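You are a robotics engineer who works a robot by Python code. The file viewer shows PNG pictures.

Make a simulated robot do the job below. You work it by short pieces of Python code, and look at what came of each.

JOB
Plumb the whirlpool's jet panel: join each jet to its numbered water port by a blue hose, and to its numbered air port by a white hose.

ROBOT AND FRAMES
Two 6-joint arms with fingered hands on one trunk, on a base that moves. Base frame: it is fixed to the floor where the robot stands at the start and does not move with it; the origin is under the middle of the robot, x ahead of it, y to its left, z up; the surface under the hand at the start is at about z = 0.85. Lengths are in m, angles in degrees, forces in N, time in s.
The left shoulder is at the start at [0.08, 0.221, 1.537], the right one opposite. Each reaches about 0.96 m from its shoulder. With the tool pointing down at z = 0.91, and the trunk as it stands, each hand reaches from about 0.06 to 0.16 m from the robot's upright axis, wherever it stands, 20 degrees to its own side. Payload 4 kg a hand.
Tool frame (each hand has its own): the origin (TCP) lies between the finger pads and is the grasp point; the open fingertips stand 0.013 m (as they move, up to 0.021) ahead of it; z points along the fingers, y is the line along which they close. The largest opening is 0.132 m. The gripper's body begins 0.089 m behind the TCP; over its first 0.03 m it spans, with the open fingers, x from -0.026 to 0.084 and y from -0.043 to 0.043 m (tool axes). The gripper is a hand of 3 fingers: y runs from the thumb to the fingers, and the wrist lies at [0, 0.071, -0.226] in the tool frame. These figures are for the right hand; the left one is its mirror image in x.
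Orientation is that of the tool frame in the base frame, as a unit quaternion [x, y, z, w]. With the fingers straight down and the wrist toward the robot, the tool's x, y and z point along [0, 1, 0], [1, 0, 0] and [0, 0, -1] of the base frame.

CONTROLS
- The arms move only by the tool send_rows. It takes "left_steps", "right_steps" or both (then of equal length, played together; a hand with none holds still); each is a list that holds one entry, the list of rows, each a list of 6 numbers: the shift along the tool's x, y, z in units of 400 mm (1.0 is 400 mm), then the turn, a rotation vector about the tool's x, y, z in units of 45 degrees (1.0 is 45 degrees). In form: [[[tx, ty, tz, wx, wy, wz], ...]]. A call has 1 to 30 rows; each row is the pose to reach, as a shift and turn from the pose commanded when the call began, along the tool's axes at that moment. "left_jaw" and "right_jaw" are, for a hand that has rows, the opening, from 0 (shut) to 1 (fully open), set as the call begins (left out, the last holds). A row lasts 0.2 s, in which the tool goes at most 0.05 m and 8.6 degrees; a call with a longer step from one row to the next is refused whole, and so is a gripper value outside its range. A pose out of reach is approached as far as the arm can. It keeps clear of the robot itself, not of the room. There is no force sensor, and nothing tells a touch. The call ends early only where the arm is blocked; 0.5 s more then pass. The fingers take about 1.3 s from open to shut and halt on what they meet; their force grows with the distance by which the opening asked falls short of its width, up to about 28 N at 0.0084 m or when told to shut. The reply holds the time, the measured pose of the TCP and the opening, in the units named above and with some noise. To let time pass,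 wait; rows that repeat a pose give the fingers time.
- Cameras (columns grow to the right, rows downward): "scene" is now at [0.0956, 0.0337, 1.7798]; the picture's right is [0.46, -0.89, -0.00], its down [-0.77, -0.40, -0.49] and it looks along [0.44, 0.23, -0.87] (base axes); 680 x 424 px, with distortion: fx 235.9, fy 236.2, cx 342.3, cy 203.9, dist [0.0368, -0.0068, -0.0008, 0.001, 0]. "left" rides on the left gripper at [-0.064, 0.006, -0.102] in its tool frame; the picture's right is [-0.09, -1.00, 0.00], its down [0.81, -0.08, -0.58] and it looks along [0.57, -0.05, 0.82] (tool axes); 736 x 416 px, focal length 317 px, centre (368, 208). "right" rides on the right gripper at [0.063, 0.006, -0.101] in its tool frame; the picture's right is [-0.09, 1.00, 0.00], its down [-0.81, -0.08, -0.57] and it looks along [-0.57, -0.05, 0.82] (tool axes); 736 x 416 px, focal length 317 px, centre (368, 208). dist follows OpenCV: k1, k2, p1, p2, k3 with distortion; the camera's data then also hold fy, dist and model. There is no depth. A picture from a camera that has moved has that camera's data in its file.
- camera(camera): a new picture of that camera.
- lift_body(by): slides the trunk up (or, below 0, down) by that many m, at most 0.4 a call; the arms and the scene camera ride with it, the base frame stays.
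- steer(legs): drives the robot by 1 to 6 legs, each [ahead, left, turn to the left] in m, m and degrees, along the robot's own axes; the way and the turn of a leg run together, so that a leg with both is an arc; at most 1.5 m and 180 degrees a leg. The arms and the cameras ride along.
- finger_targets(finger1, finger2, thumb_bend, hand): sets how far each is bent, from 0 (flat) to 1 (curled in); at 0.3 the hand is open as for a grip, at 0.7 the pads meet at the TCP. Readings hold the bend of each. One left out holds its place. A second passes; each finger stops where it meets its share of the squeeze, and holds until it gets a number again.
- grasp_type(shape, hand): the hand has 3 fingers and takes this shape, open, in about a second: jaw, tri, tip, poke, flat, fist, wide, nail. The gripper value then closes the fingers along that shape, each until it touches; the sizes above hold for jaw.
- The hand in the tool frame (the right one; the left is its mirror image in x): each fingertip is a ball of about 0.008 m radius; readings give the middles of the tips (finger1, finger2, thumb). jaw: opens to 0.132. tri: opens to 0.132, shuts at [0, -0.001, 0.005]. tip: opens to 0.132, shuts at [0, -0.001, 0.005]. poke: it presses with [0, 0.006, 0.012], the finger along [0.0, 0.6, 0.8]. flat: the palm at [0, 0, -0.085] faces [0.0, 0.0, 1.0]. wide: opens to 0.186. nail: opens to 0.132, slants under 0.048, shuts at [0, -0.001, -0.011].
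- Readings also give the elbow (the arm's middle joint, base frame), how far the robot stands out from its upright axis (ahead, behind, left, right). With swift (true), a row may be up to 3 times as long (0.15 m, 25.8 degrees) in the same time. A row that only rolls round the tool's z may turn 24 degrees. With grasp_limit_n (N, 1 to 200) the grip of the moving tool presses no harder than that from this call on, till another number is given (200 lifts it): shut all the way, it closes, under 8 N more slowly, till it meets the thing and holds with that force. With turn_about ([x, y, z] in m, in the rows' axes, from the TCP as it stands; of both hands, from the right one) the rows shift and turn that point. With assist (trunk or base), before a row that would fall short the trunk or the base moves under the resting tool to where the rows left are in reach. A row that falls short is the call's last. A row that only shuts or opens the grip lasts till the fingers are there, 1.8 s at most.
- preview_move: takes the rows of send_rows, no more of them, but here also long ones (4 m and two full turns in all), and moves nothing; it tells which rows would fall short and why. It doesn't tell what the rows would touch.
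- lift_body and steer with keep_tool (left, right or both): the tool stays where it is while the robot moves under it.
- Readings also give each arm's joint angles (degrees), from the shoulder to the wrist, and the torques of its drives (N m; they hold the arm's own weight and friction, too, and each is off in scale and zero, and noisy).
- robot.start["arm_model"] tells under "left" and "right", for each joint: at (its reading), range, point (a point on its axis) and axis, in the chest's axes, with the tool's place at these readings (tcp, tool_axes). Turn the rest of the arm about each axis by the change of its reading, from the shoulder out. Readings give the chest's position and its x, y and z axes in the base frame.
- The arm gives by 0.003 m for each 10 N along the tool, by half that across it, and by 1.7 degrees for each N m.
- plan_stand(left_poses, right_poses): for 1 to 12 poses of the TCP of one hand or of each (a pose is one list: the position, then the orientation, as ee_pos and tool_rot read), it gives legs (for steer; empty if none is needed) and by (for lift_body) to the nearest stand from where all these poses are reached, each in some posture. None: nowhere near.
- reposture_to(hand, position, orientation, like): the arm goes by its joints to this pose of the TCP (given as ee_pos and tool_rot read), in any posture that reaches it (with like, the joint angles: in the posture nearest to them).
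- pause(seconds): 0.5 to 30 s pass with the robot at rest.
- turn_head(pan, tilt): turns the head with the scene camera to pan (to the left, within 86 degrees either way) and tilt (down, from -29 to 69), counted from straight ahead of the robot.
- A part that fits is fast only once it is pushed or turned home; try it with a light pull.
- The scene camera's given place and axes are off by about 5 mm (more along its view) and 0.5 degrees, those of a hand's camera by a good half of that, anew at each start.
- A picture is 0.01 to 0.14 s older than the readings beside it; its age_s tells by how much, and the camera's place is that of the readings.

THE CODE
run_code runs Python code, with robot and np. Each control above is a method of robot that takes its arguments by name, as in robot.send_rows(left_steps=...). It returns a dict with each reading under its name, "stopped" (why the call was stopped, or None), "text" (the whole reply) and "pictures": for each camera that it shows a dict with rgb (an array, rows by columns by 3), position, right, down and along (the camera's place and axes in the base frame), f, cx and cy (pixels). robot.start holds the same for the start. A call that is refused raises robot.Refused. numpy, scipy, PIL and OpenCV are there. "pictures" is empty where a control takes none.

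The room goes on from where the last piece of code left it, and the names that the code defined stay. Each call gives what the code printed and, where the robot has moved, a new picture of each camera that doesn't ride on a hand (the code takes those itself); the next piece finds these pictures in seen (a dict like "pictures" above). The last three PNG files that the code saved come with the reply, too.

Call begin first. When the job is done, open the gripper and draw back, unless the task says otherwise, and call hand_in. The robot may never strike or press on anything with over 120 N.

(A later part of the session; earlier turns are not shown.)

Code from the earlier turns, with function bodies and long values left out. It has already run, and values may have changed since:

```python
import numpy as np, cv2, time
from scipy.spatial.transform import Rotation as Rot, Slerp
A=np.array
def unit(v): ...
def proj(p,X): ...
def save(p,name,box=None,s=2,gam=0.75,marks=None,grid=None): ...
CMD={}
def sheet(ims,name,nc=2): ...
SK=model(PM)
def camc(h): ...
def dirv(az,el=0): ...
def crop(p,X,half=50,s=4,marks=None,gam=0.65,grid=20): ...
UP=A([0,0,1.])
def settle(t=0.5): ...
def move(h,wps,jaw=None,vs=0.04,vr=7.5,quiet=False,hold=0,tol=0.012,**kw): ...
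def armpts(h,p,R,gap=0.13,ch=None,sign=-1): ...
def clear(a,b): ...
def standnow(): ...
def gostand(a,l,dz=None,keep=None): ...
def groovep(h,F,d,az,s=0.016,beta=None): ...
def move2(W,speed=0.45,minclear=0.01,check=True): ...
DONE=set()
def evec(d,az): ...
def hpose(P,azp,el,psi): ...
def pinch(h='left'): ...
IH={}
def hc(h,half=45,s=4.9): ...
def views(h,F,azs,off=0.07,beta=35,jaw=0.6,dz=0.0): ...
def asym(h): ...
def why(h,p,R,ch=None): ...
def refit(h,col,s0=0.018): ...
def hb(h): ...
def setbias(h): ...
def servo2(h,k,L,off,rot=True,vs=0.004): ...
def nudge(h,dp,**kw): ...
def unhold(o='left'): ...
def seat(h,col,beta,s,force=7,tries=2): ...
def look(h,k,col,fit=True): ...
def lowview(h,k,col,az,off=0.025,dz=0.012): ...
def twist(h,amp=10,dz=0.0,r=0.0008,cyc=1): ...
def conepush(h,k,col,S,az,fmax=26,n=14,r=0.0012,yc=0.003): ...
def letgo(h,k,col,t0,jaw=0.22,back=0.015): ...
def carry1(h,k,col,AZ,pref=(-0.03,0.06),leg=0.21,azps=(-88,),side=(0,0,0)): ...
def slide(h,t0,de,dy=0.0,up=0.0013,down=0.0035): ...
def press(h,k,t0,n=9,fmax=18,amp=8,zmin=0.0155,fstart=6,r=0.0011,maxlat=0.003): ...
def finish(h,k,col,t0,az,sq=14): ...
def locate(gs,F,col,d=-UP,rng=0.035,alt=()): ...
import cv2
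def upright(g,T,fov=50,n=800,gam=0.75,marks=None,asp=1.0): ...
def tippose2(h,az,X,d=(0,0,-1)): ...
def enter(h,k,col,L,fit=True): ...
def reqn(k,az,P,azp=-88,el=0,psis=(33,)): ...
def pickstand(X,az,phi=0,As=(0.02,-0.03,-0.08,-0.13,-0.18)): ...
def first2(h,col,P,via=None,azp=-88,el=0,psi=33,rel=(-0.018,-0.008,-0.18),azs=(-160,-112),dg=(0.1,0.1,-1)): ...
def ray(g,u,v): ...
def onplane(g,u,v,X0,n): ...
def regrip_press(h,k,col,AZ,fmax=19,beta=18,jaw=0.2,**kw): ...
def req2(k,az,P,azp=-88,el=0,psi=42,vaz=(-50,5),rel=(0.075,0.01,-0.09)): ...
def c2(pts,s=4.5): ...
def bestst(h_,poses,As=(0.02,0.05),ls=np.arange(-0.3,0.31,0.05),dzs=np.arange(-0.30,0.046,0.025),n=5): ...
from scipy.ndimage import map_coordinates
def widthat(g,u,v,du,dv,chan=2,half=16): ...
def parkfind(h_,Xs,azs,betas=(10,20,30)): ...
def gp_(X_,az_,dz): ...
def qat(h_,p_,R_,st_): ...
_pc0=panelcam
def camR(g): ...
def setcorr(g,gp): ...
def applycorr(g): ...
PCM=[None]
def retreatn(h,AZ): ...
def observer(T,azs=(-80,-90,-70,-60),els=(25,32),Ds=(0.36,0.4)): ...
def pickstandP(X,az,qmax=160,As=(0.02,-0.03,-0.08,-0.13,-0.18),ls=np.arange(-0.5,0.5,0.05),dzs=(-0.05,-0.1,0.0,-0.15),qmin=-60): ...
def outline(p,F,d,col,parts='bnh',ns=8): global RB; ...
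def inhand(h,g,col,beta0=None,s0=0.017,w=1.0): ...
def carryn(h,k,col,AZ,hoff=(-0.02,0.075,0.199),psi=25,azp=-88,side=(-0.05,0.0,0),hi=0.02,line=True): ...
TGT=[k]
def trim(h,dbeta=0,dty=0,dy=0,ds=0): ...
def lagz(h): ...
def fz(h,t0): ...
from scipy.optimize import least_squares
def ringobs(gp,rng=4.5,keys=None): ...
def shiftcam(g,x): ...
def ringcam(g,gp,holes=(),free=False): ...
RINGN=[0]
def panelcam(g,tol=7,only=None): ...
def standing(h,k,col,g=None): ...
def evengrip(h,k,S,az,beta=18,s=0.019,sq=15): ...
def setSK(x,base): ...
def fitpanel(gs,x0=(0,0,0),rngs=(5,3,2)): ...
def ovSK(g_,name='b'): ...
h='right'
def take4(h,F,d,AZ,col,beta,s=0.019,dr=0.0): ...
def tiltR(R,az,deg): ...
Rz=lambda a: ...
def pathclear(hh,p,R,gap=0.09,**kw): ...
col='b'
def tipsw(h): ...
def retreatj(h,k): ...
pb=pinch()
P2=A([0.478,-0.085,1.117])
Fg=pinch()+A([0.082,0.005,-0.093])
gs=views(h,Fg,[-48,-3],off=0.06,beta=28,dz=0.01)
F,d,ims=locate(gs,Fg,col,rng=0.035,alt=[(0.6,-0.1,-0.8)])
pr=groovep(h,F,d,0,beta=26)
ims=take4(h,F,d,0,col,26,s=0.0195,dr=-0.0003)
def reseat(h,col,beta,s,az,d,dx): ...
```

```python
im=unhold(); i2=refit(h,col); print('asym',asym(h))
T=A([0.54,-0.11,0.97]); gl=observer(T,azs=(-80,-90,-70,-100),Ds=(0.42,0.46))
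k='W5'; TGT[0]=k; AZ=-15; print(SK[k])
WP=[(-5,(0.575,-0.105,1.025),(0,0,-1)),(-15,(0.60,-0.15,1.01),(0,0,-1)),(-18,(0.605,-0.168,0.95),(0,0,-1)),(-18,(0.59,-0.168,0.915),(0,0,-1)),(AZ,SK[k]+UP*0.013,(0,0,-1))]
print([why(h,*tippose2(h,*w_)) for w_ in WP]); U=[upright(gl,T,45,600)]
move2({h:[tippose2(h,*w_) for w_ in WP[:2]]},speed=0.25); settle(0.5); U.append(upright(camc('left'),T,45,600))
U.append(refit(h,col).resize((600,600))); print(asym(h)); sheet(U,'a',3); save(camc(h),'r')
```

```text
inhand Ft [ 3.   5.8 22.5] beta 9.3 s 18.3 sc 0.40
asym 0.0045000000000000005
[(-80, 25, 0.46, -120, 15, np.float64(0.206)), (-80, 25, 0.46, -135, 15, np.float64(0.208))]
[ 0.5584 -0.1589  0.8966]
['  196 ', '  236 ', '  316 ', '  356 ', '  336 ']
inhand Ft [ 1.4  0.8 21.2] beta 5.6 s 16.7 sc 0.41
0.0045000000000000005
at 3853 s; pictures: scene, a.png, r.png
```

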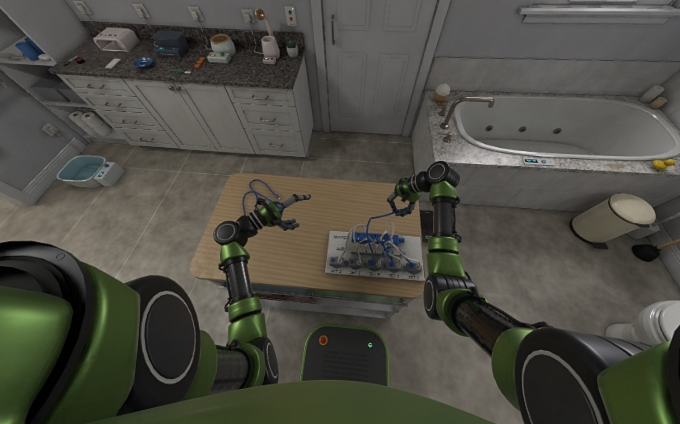

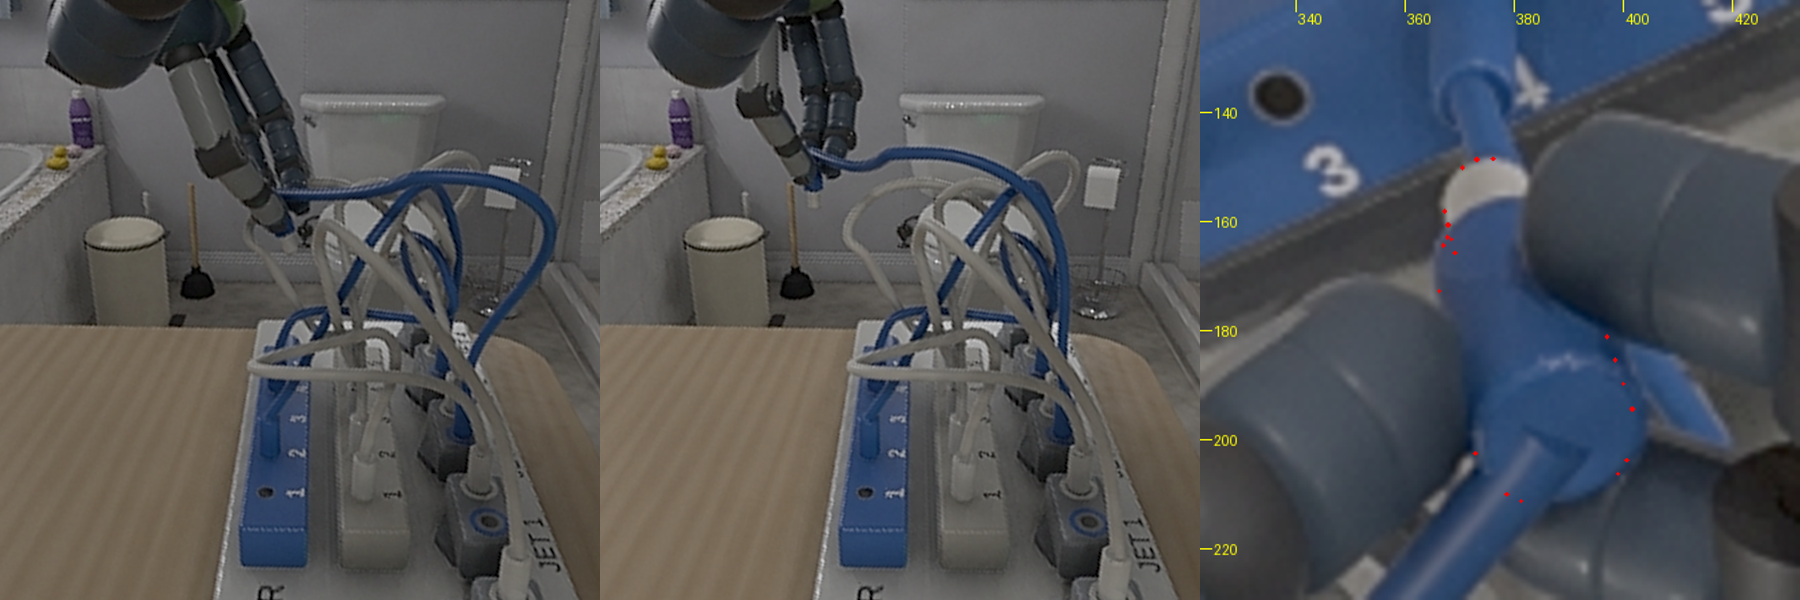

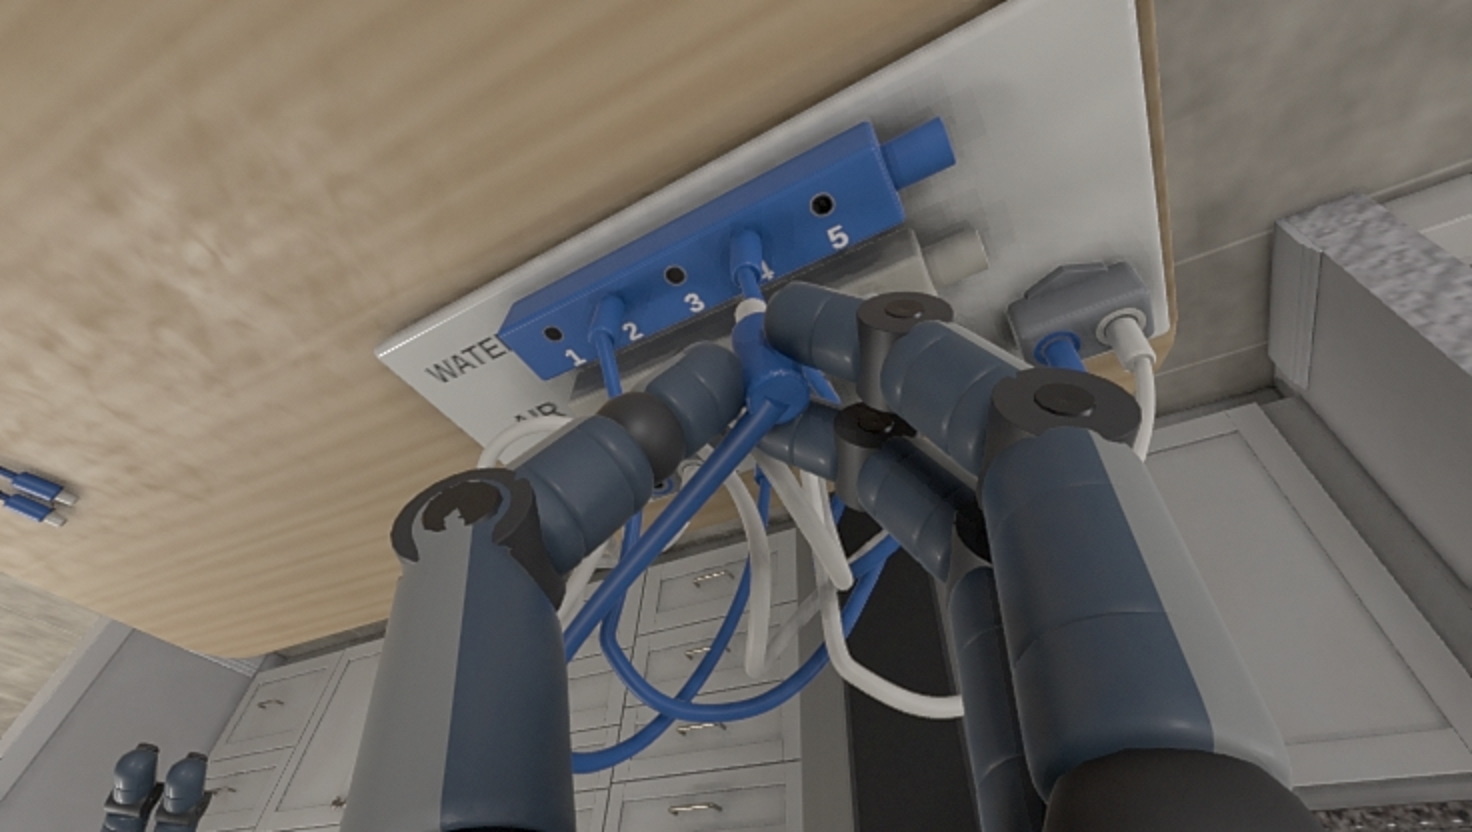

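```python
print(IH[h]); U=[]
WP=[(-18,(0.598,-0.162,0.96),(0,0,-1)),(-20,(0.585,-0.164,0.92),(0,0,-1))]
print([why(h,*tippose2(h,*w_)) for w_ in WP])
move2({h:[tippose2(h,*w_) for w_ in WP]},speed=0.2); settle(0.5); U.append(upright(camc('left'),T,45,600))
U.append(refit(h,col).resize((600,600))); print(asym(h),IH[h]); sheet(U,'a',3); save(camc(h),'r')
```

```text
(array([0.0014, 0.0008, 0.0212]), array([ 0.0963, -0.1127,  0.989 ]))
['  306 ', '  366 ']
inhand Ft [ 1.4  1.2 21.9] beta 4.4 s 17.4 sc 0.40
0.0045000000000000005 (array([0.0014, 0.0012, 0.0219]), array([ 0.0766, -0.1384,  0.9874]))
at 3857 s; pictures: scene, a.png, r.png
```

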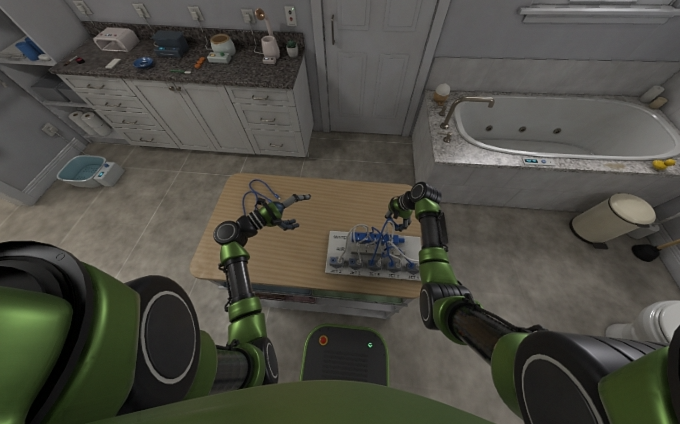

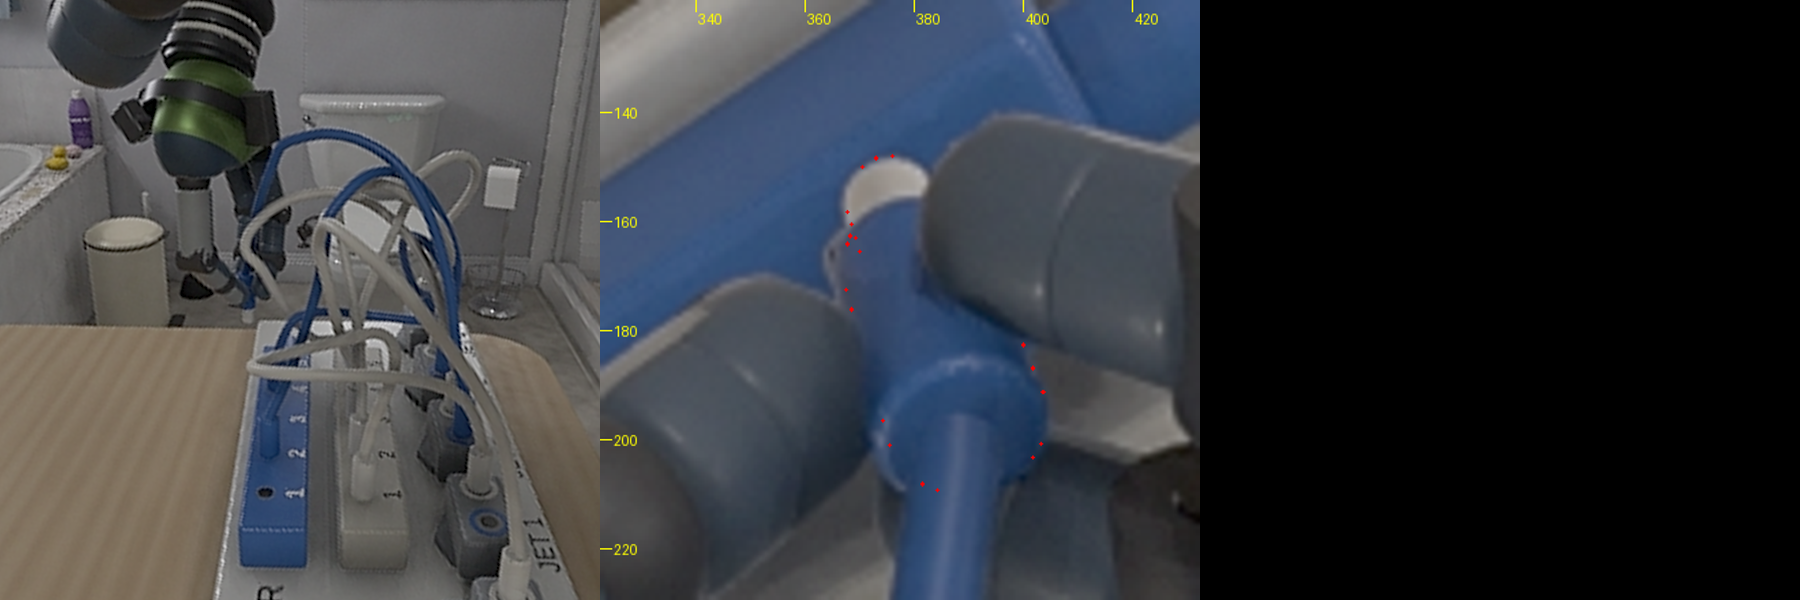

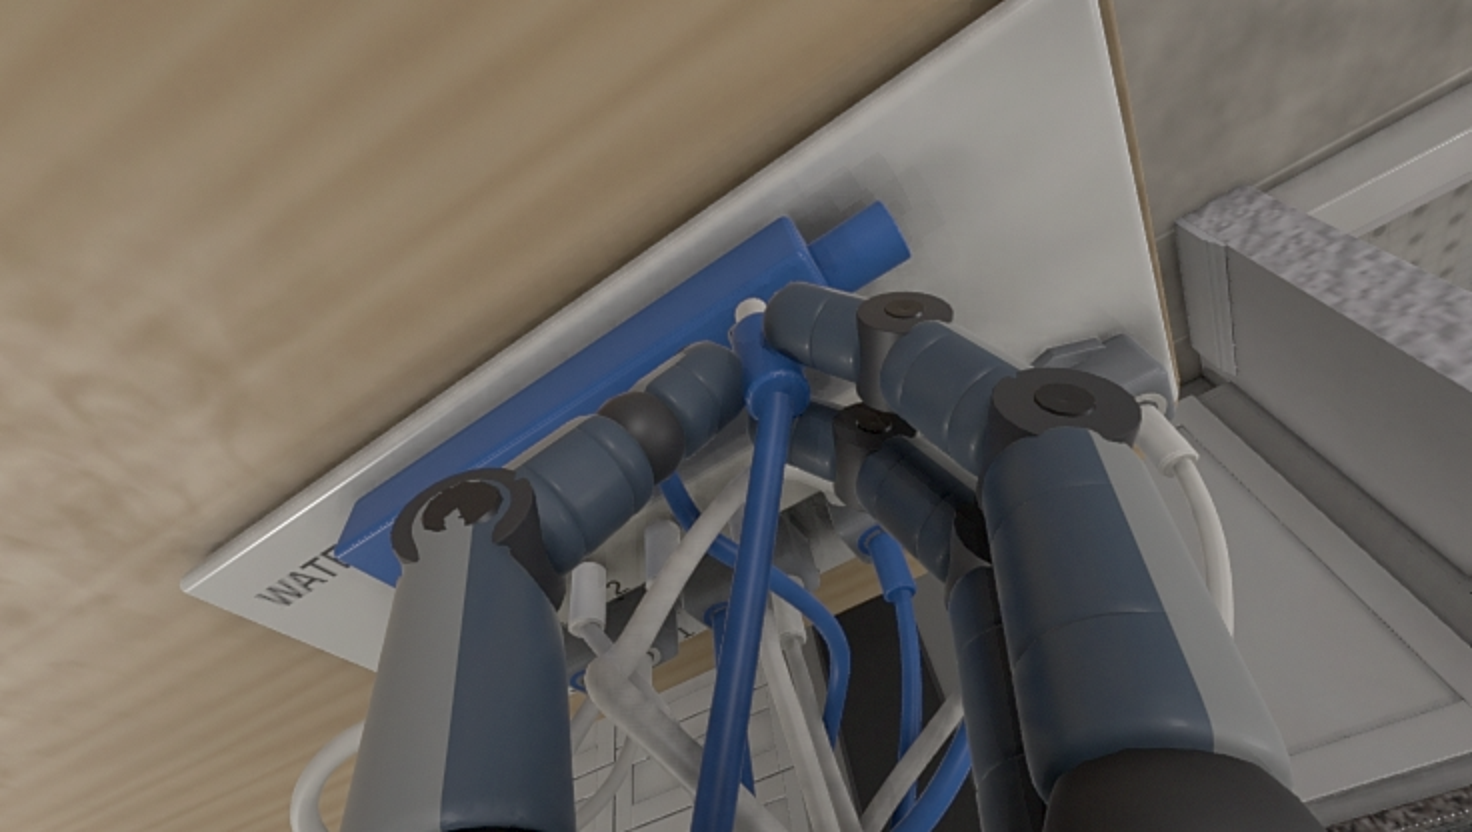

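```python
FREEZE=[False]; _pc1=panelcam
def panelcam(g,tol=7,only=None):
    if FREEZE[0]: return applycorr(g),[],0
    return _pc1(g,tol,only)
AZ=-20
move2({h:[tippose2(h,AZ,SK[k]+UP*0.014)]},speed=0.15); settle(0.5)
PCM[0]=None; g=camc(h); gp,o,e=_pc0(g,13,None); print([x[0] for x in o],(A(gp['position'])-A(g['position']))*1000); setcorr(g,gp); FREEZE[0]=True
setbias(h); L=look(h,k,col); sheet([L['im'].resize((600,600)),upright(camc('left'),SK[k]+UP*0.02,15,600)],'a',3); save(camc(h),'r'); print(asym(h))
```

```text
['W1', 'W3', 'W5'] [-2.1723 -2.5761  0.9544]
W5 n=0* tip [-2.7 -3.3 19.9] tilt [-0.1 -1.7] beta 5.1 Ft [ 1.6  1.6 21.6] sc 0.40
0.0045000000000000005
at 3862 s; pictures: scene, a.png, r.png
```

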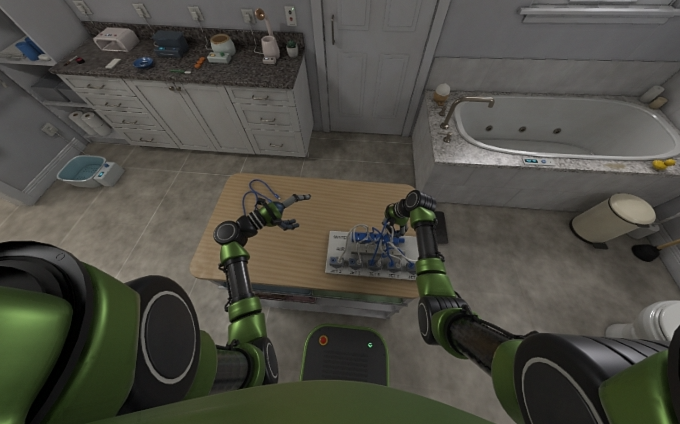

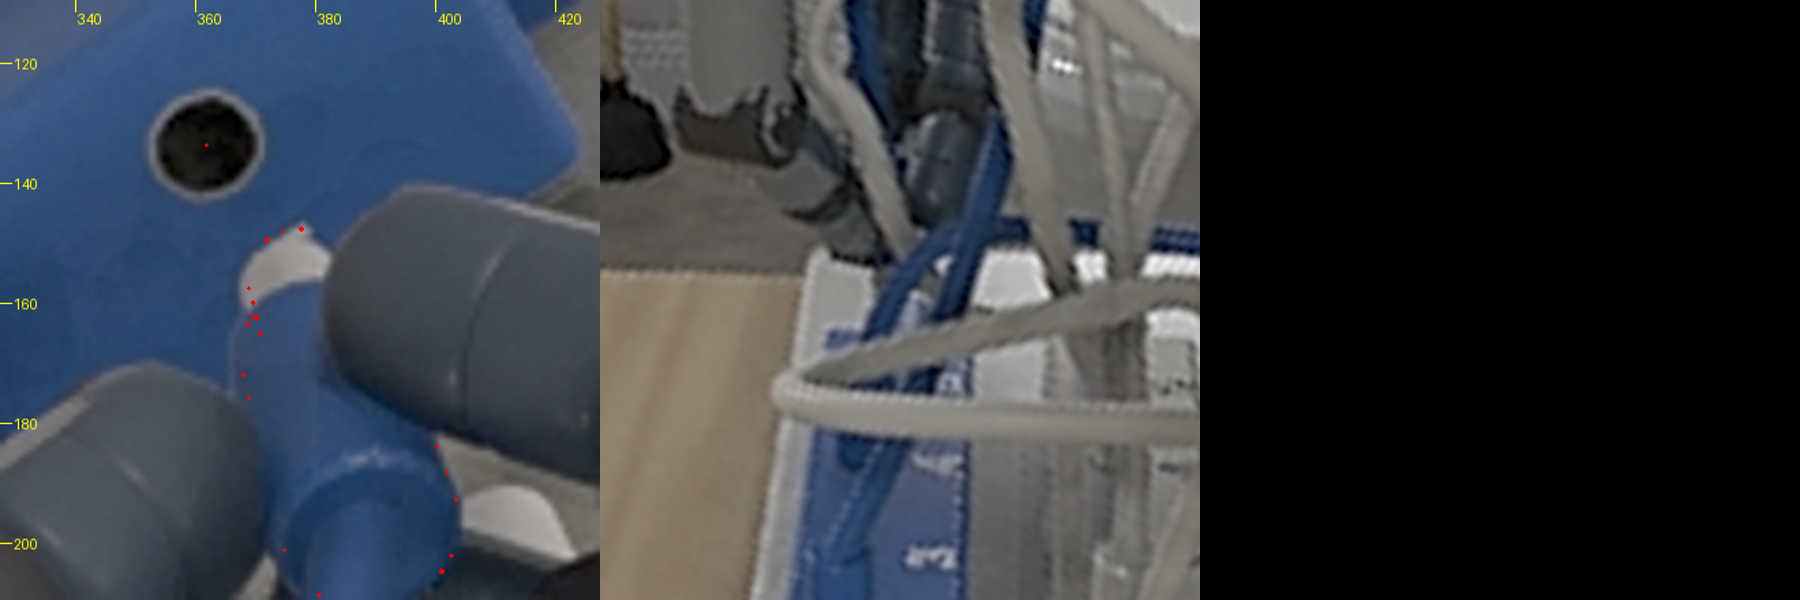

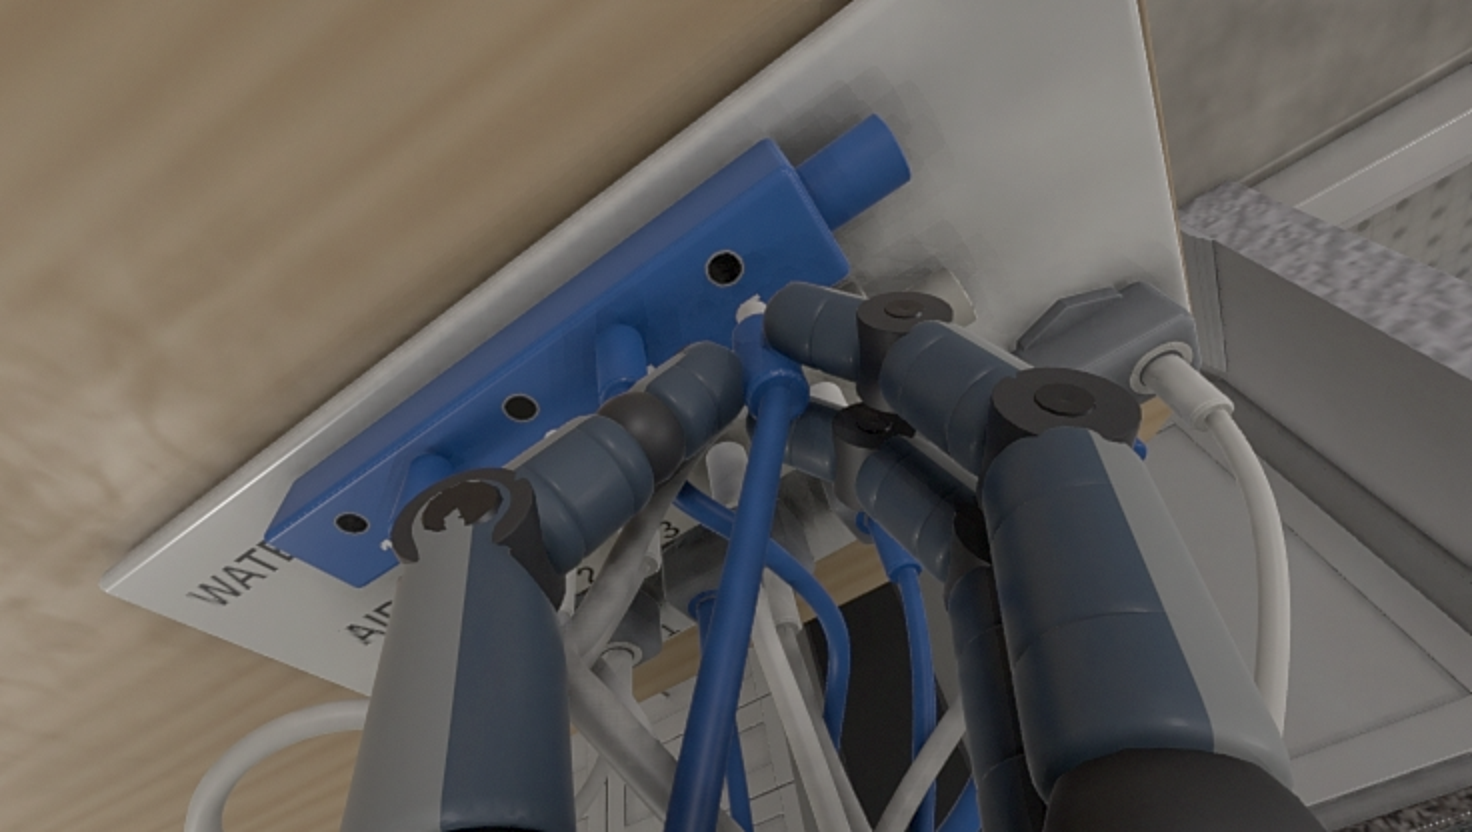

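```python
servo2(h,k,L,UP*0.010); settle(0.5)
g=camc(h); gp,o,e=_pc0(applycorr(g),7,None); print([x[0] for x in o],(A(gp['position'])-A(g['position']))*1000)
L=look(h,k,col); sheet([L['im'].resize((600,600)),hc(h,30,10)],'a',2); print(asym(h),proj(L['gp'],SK[k]),proj(gp,SK[k]))
```

```text
['W1', 'W3', 'W5'] [-3.8945 -2.4385  0.5635]
W5 n=0* tip [ 1.6 -0.5  9.7] tilt [ 0.5 -0.6] beta 5.8 Ft [ 1.8  1.8 21.6] sc 0.32
0.0045000000000000005 [374.2298 145.7649] [373.1282 143.0367]
at 3864 s; pictures: scene, a.png
```

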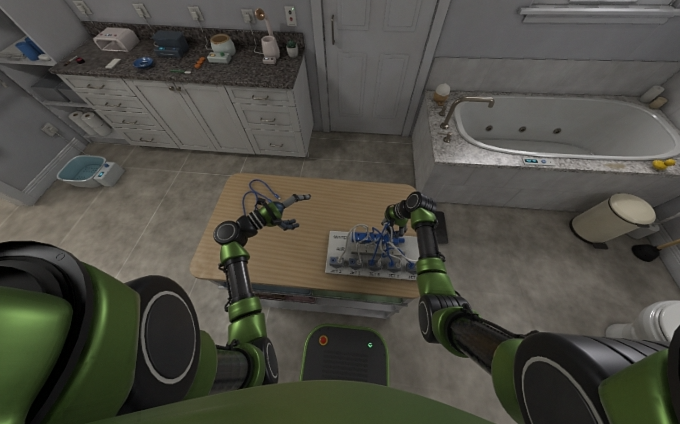

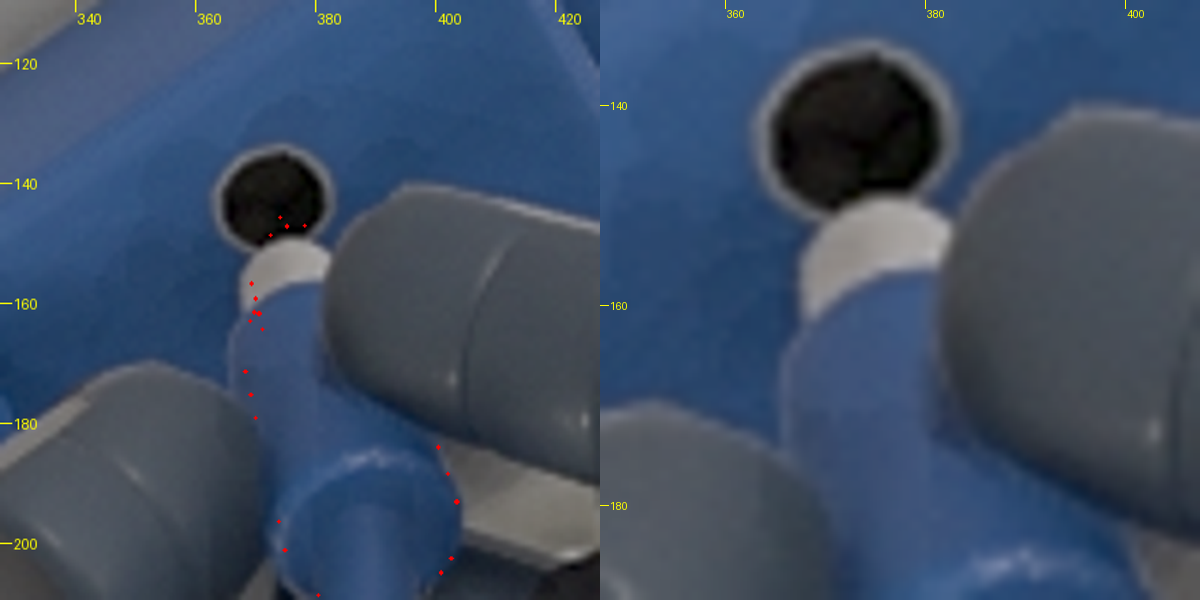

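```python
RIM=[0.0045]
def rimobs(gp,rng=4.0,keys=('W1','W2','W3','W4','W5')):
    I=gp['rgb'].astype(np.float32); Bn=cv2.GaussianBlur((I[...,2]-I[...,0])/(I.mean(2)+15),(0,0),0.5); Rr=cv2.GaussianBlur(np.log(I[...,0]+8),(0,0),0.5); out=[]
    t=np.linspace(-rng,rng,int(rng*8)+1); th=np.radians(np.arange(0,360,12)); E=np.c_[np.cos(th),np.sin(th),0*th]
    for k_ in keys:
        w=SK[k_]-A(gp['position'])
        if k_ in DONE or w@A(gp['along'])<0.05 or np.linalg.norm(w)>0.22: continue
        P=SK[k_]+E*RIM[0]; uv=proj(gp,P); T_=proj(gp,P+np.c_[-E[:,1],E[:,0],0*th]*1e-4)-uv; N=np.c_[T_[:,1],-T_[:,0]]; N/=np.linalg.norm(N,axis=1)[:,None]
        N*=np.sign(((proj(gp,P+E*1e-4)-uv)*N).sum(1))[:,None]
        for i in range(len(th)):
            if not(10<uv[i,0]<726 and 10<uv[i,1]<406): continue
            S_=uv[i]+t[:,None]*N[i]; sm=lambda im,d_: map_coordinates(im,[S_[:,1]+d_*N[i,1],S_[:,0]+d_*N[i,0]],order=1)
            r0=sm(Rr,0); ri=sm(Rr,-1.6); ro=sm(Rr,2.0); sc=np.minimum(r0-ri,r0-ro)+0.5*(2*r0-ri-ro); sc[(sm(Bn,3.0)<0.45)|(r0-ri<0.1)|(r0-ro<0.1)]=-1
            m=int(np.argmax(sc))
            if m in(0,len(t)-1) or sc[m]<0.35: continue
            out.append((k_,0,E[i],S_[m],N[i]))
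    return out
def rimcam(g,gp,free=False):
    x=np.r_[A(gp['position'])-A(g['position']),Rot.from_matrix(camR(gp)@camR(g).T).as_rotvec(),0]
    for rng in(4.0,2.2,1.5):
        ob=rimobs(shiftcam(g,x),rng)
        if len(ob)<10: return gp,0,None
        C=A([SK[o[0]] for o in ob]); E=A([o[2] for o in ob]); UV=A([o[3] for o in ob]); N=A([o[4] for o in ob])
        def res(x):
            e=((proj(shiftcam(g,x),C+E*(RIM[0]+(x[6] if free else 0)))-UV)*N).sum(1)
            return np.r_[e,x[:3]/A([0.003,0.003,0.0012])*0.7,x[3:6]/0.006*0.7,x[6]/0.01]
        r=least_squares(res,x,x_scale=0.001,loss='soft_l1',f_scale=0.4); x=r.x
    e=r.fun[:len(ob)]
    if free: print('rim radius',RIM[0]+x[6])
    from collections import Counter
    return shiftcam(g,x),int((np.abs(e)<0.7).sum()),dict(Counter(o[0] for o,e_ in zip(ob,e) if abs(e_)<0.7),rms=round(float(np.sqrt(np.median(e**2))),2))
gr,n,info=rimcam(g,gp,free=True); print(n,info,proj(gr,SK[k]),(A(gr['position'])-A(g['position']))*1000)
ob=rimobs(gr,1.5); sheet([crop(gr,SK[k_],22,10,A([o[3] for o in ob if o[0]==k_])) for k_ in('W5','W3','W1')],'a',3)
```

```text
rim radius 0.004835882802023809
46 {'W3': 22, 'W5': 24, 'rms': 0.13} [373.1438 143.1994] [-3.8466 -2.4792  0.5742]
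at 3864 s; pictures: a.png
```

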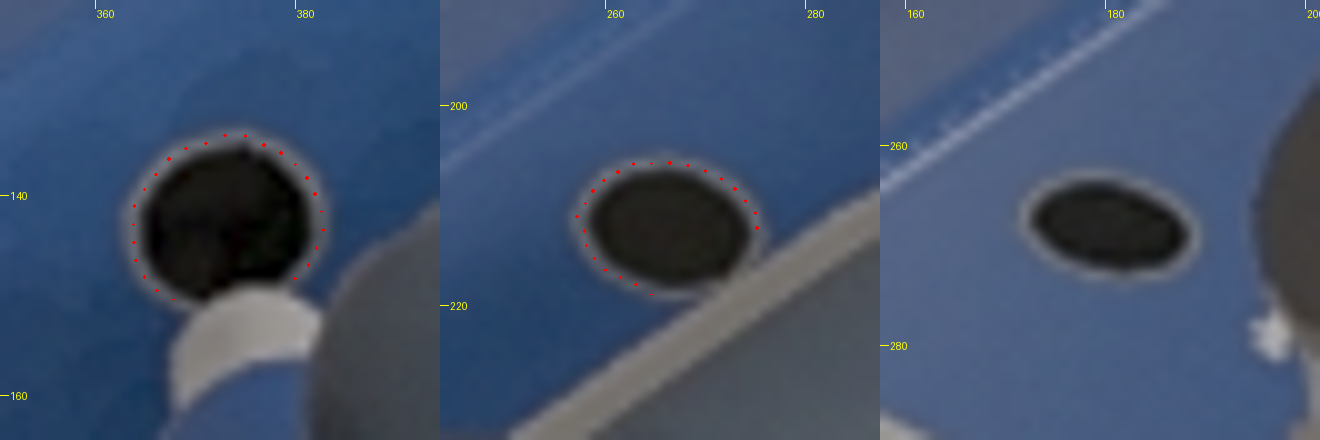

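```python
RIM[0]=0.00484; FREEZE[0]=False
def panelcam(g,tol=7,only=None):
    if not (TGT[0] or 'x').startswith('W'): return _pc1(g,tol,only)
    g1=applycorr(g); gp,o,e=_pc0(g1,tol,only); best=None
    for st in (gp,g1,g):
        gr,n,info=rimcam(g,st)
        if best is None or n>best[1]+3: best=(gr,n,info)
    RINGN[0]=best[1]*2
    if best[1]>=14: gp=best[0]; setcorr(g,gp)
    return gp,o,e
IH[h]=(A([0.0014,0.0012,0.0219]),unit([0.0766,-0.1384,0.9874])); trim(h,dbeta=-0.6,dy=-0.2)
L=look(h,k,col,fit=False); print(RINGN); i0=L['im']
servo2(h,k,L,UP*0.006,vs=0.002); L=look(h,k,col,fit=False); sheet([i0.resize((600,600)),L['im'].resize((600,600))],'a',2); print(RINGN,asym(h))
```

```text
W5 n=3 tip [-0.8  1.   9. ] tilt [-0.7  1.9] beta 3.8 Ft [ 1.2  1.  21.9] sc 0.00
[92]
W5 n=1* tip [ 1.1 -0.9  6.1] tilt [0.2 0.1] beta 3.8 Ft [ 1.2  1.  21.9] sc 0.00
[64] 0.0045000000000000005
at 3865 s; pictures: scene, a.png
```

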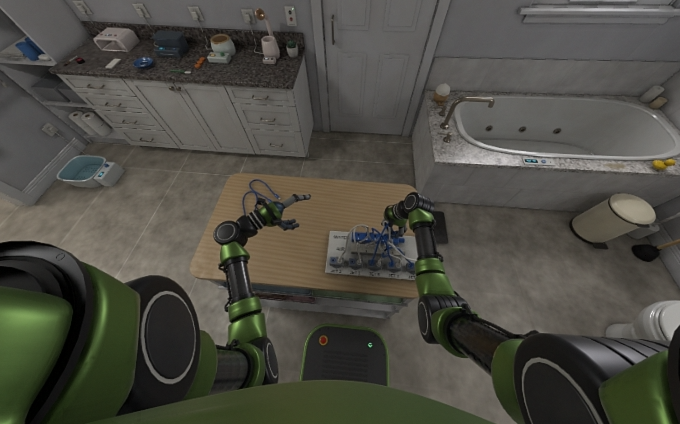

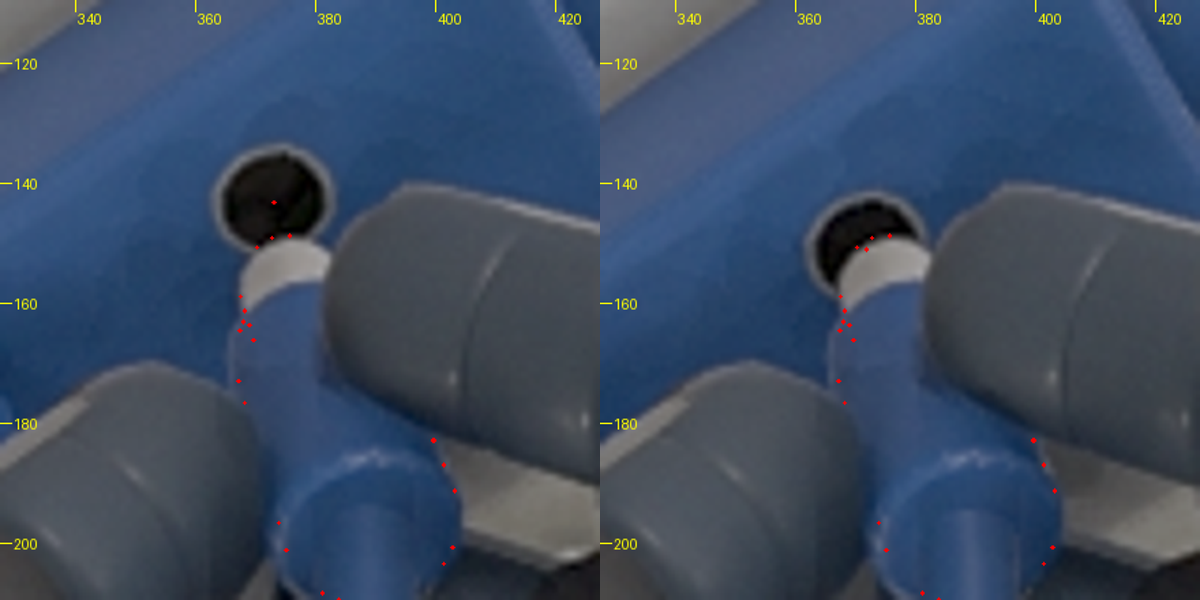

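```python
trim(h,dbeta=-0.5,dy=0.15); L=look(h,k,col,fit=False)
t0,i2=enter(h,k,col,L,fit=False); sheet([i.resize((400,400)) for i in i2],'a',3); print(asym(h),RINGN)
```

```text
W5 n=1* tip [ 0.8 -1.   6.1] tilt [-0.2  0.2] beta 3.3 Ft [ 1.1  1.1 21.9] sc 0.00
W5 n=1* tip [0.7 0.2 2.7] tilt [-0.3  0.2] beta 3.3 Ft [ 1.1  1.1 21.9] sc 0.00
W5 n=1* tip [1.1 0.5 1.3] tilt [-0.3  0.2] beta 3.3 Ft [ 1.1  1.1 21.9] sc 0.00
forces [-0.4  1.6  2.2  3.4]
0.004599999999999999 [36]
at 3871 s; pictures: scene, a.png
```

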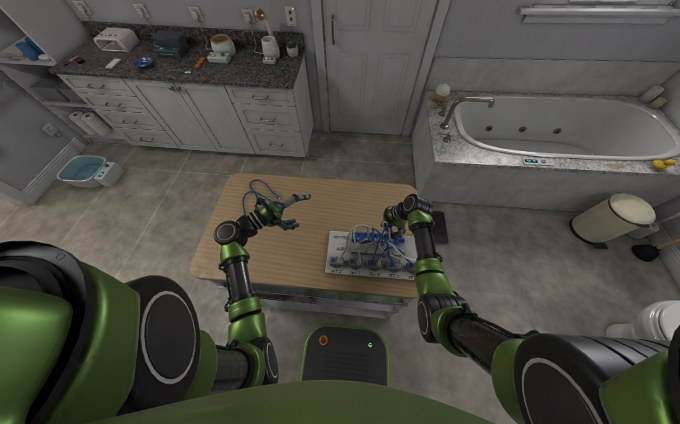

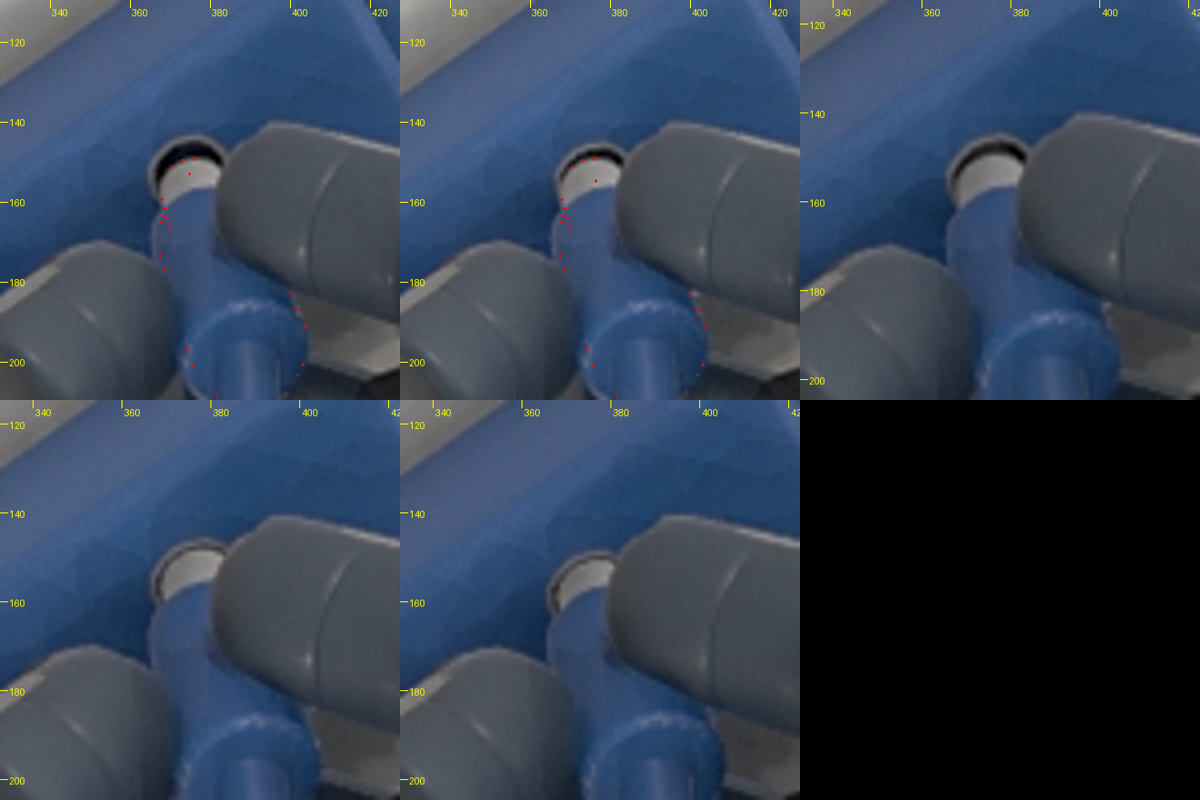

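```python
ims=press(h,k,t0,n=3,fmax=8,fstart=2,amp=5); print(asym(h))
move(h,CMD[h],jaw=0,hold=3,grasp_limit_n=14,quiet=True); settle(); print(asym(h))
ims+=press(h,k,t0,n=6,fmax=19,amp=6,zmin=0.0165); S,i2=letgo(h,k,col,t0,jaw=0.18); sheet([i.resize((330,330)) for i in ims[-5:]+i2+[crop(S['gp'],SK[k]+UP*0.008,30,7.3)]],'a',4); save(S['gp'],'r')
```

```text
3(1,0)z24 5(1,-1)z20 9(2,-2)z19 [[0.0124, 0.0075, 0.0054], [-0.012, 0.0032, 0.0022], [-0.0009, -0.0091, 0.0018]]
0.0043
0.0069
10(3,-2)z18 10(1,-4)z17 9(-1,-3)z14 [[0.012, 0.0041, 0.0036], [-0.012, 0.0006, 0.0027], [-0.0001, -0.0048, 0.0008]]
standing W5 n=0 r=22 gap 5.7 mm tilt [-0.9  1.1] off [0.9 0.1] sc 0.38
at 3895 s; pictures: scene, a.png, r.png
```

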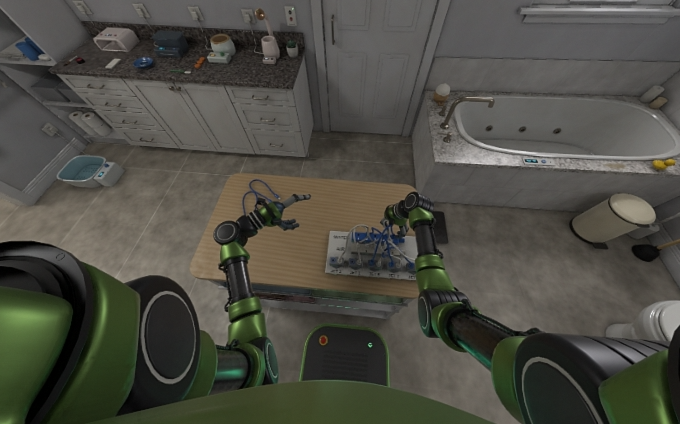

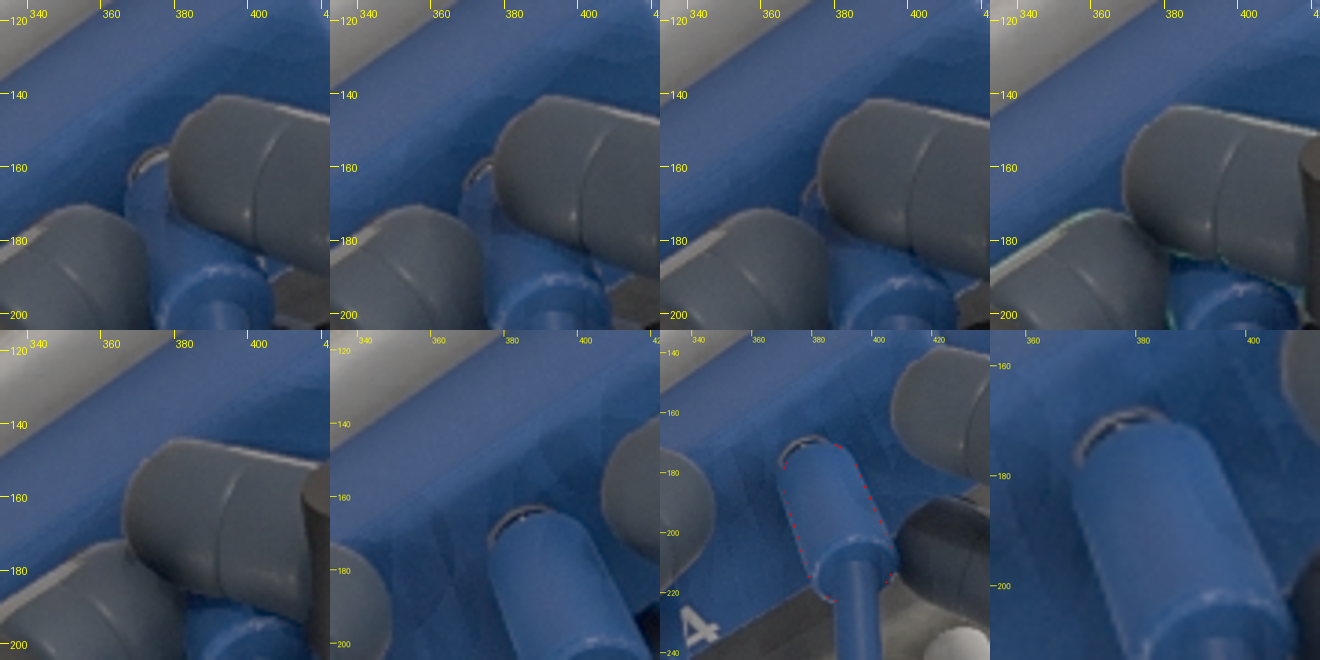

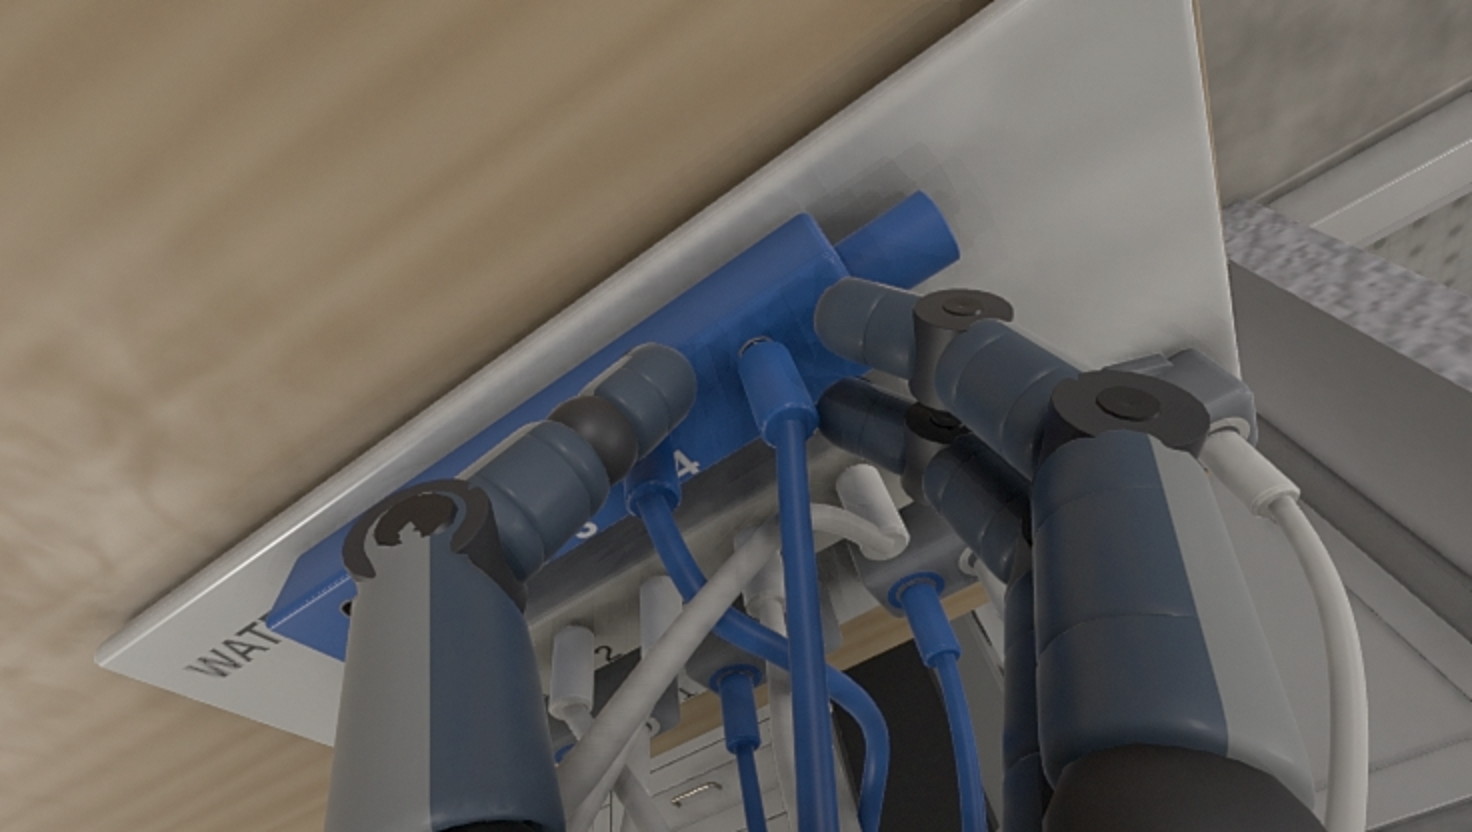

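```python
S,ims=conepush(h,k,col,S,AZ,fmax=25,n=12); sheet([i.resize((330,330)) for i in ims],'a',4)
```

```text
0 [[0.0118, 0.0083, 0.0061], [-0.0118, 0.0107, 0.0062], [0.0003, -0.0092, 0.0043]]
1(0,-1)z42 2(-0,-1)z39 4(1,-1)z39 5(-0,-1)z36 7(-0,-1)z34 6(1,-1)z32 8(1,-2)z30 9(1,-2)z25 [[0.0125, 0.0092, 0.0062], [-0.0118, 0.0054, 0.0051], [0.0002, -0.0102, 0.0049]]
standing W5 n=0 r=0 gap -1.3 mm tilt [0.9 0.4] off [ 0.1 -1.2] sc 0.33
at 3914 s; pictures: scene, a.png
```

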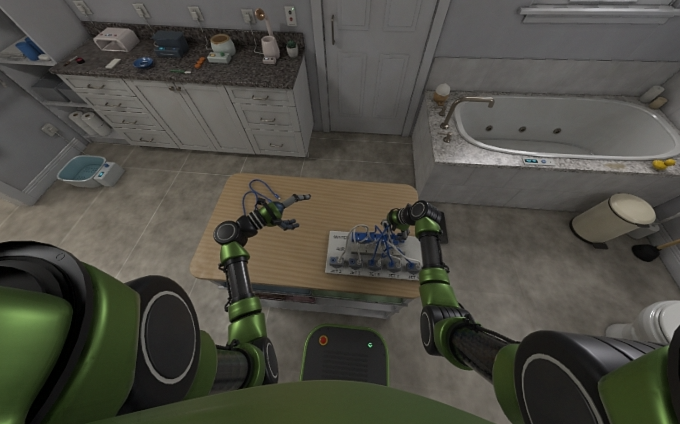

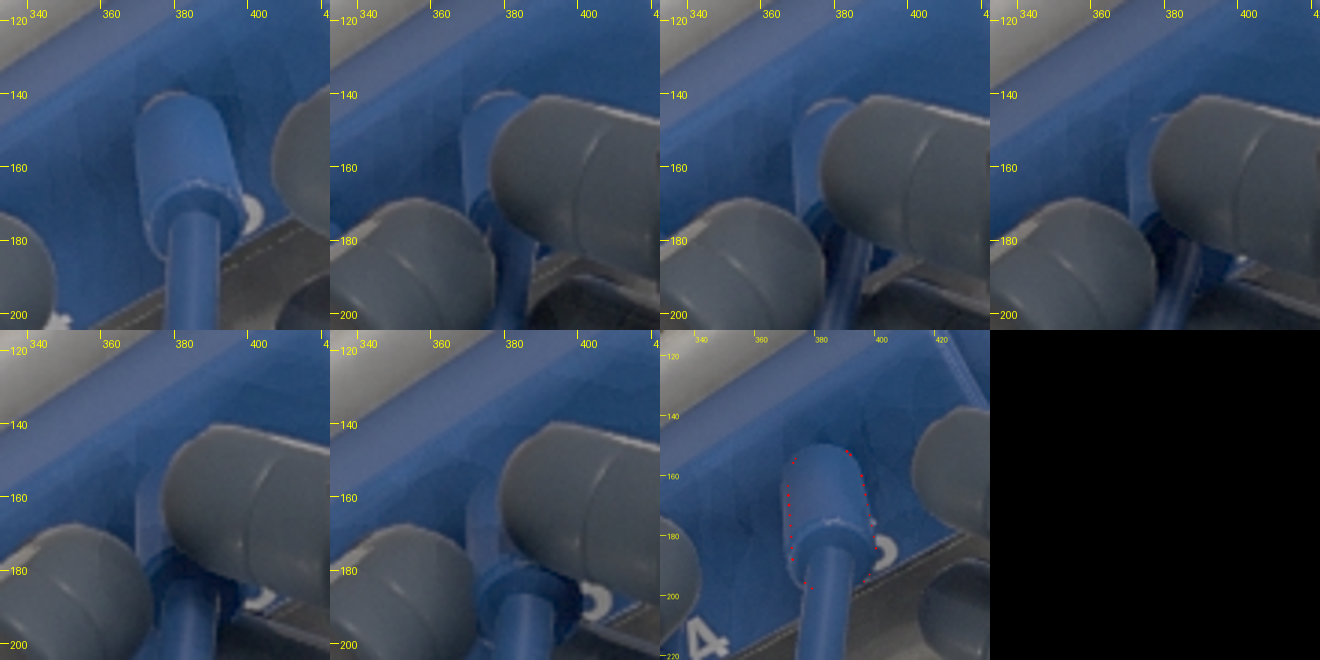

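```python
p0,R0=CMD[h]; move2({h:[(p0+dirv(AZ)*0.025+UP*0.005,R0)]},speed=0.15)
S=lowview(h,k,col,AZ-15,off=0.03,dz=0.016); gl=camc('left')
sheet([S['im'].resize((480,480)),S['im2'].resize((480,480))],'a',3); save(S['gp'],'r'); print(why(h,*CMD[h]))
```

```text
beta 34
standing W5 n=0 r=0 gap 6.2 mm tilt [-7.1 -7.8] off [0.3 0.5] sc 0.31
   8r
at 3920 s; pictures: scene, a.png, r.png
```

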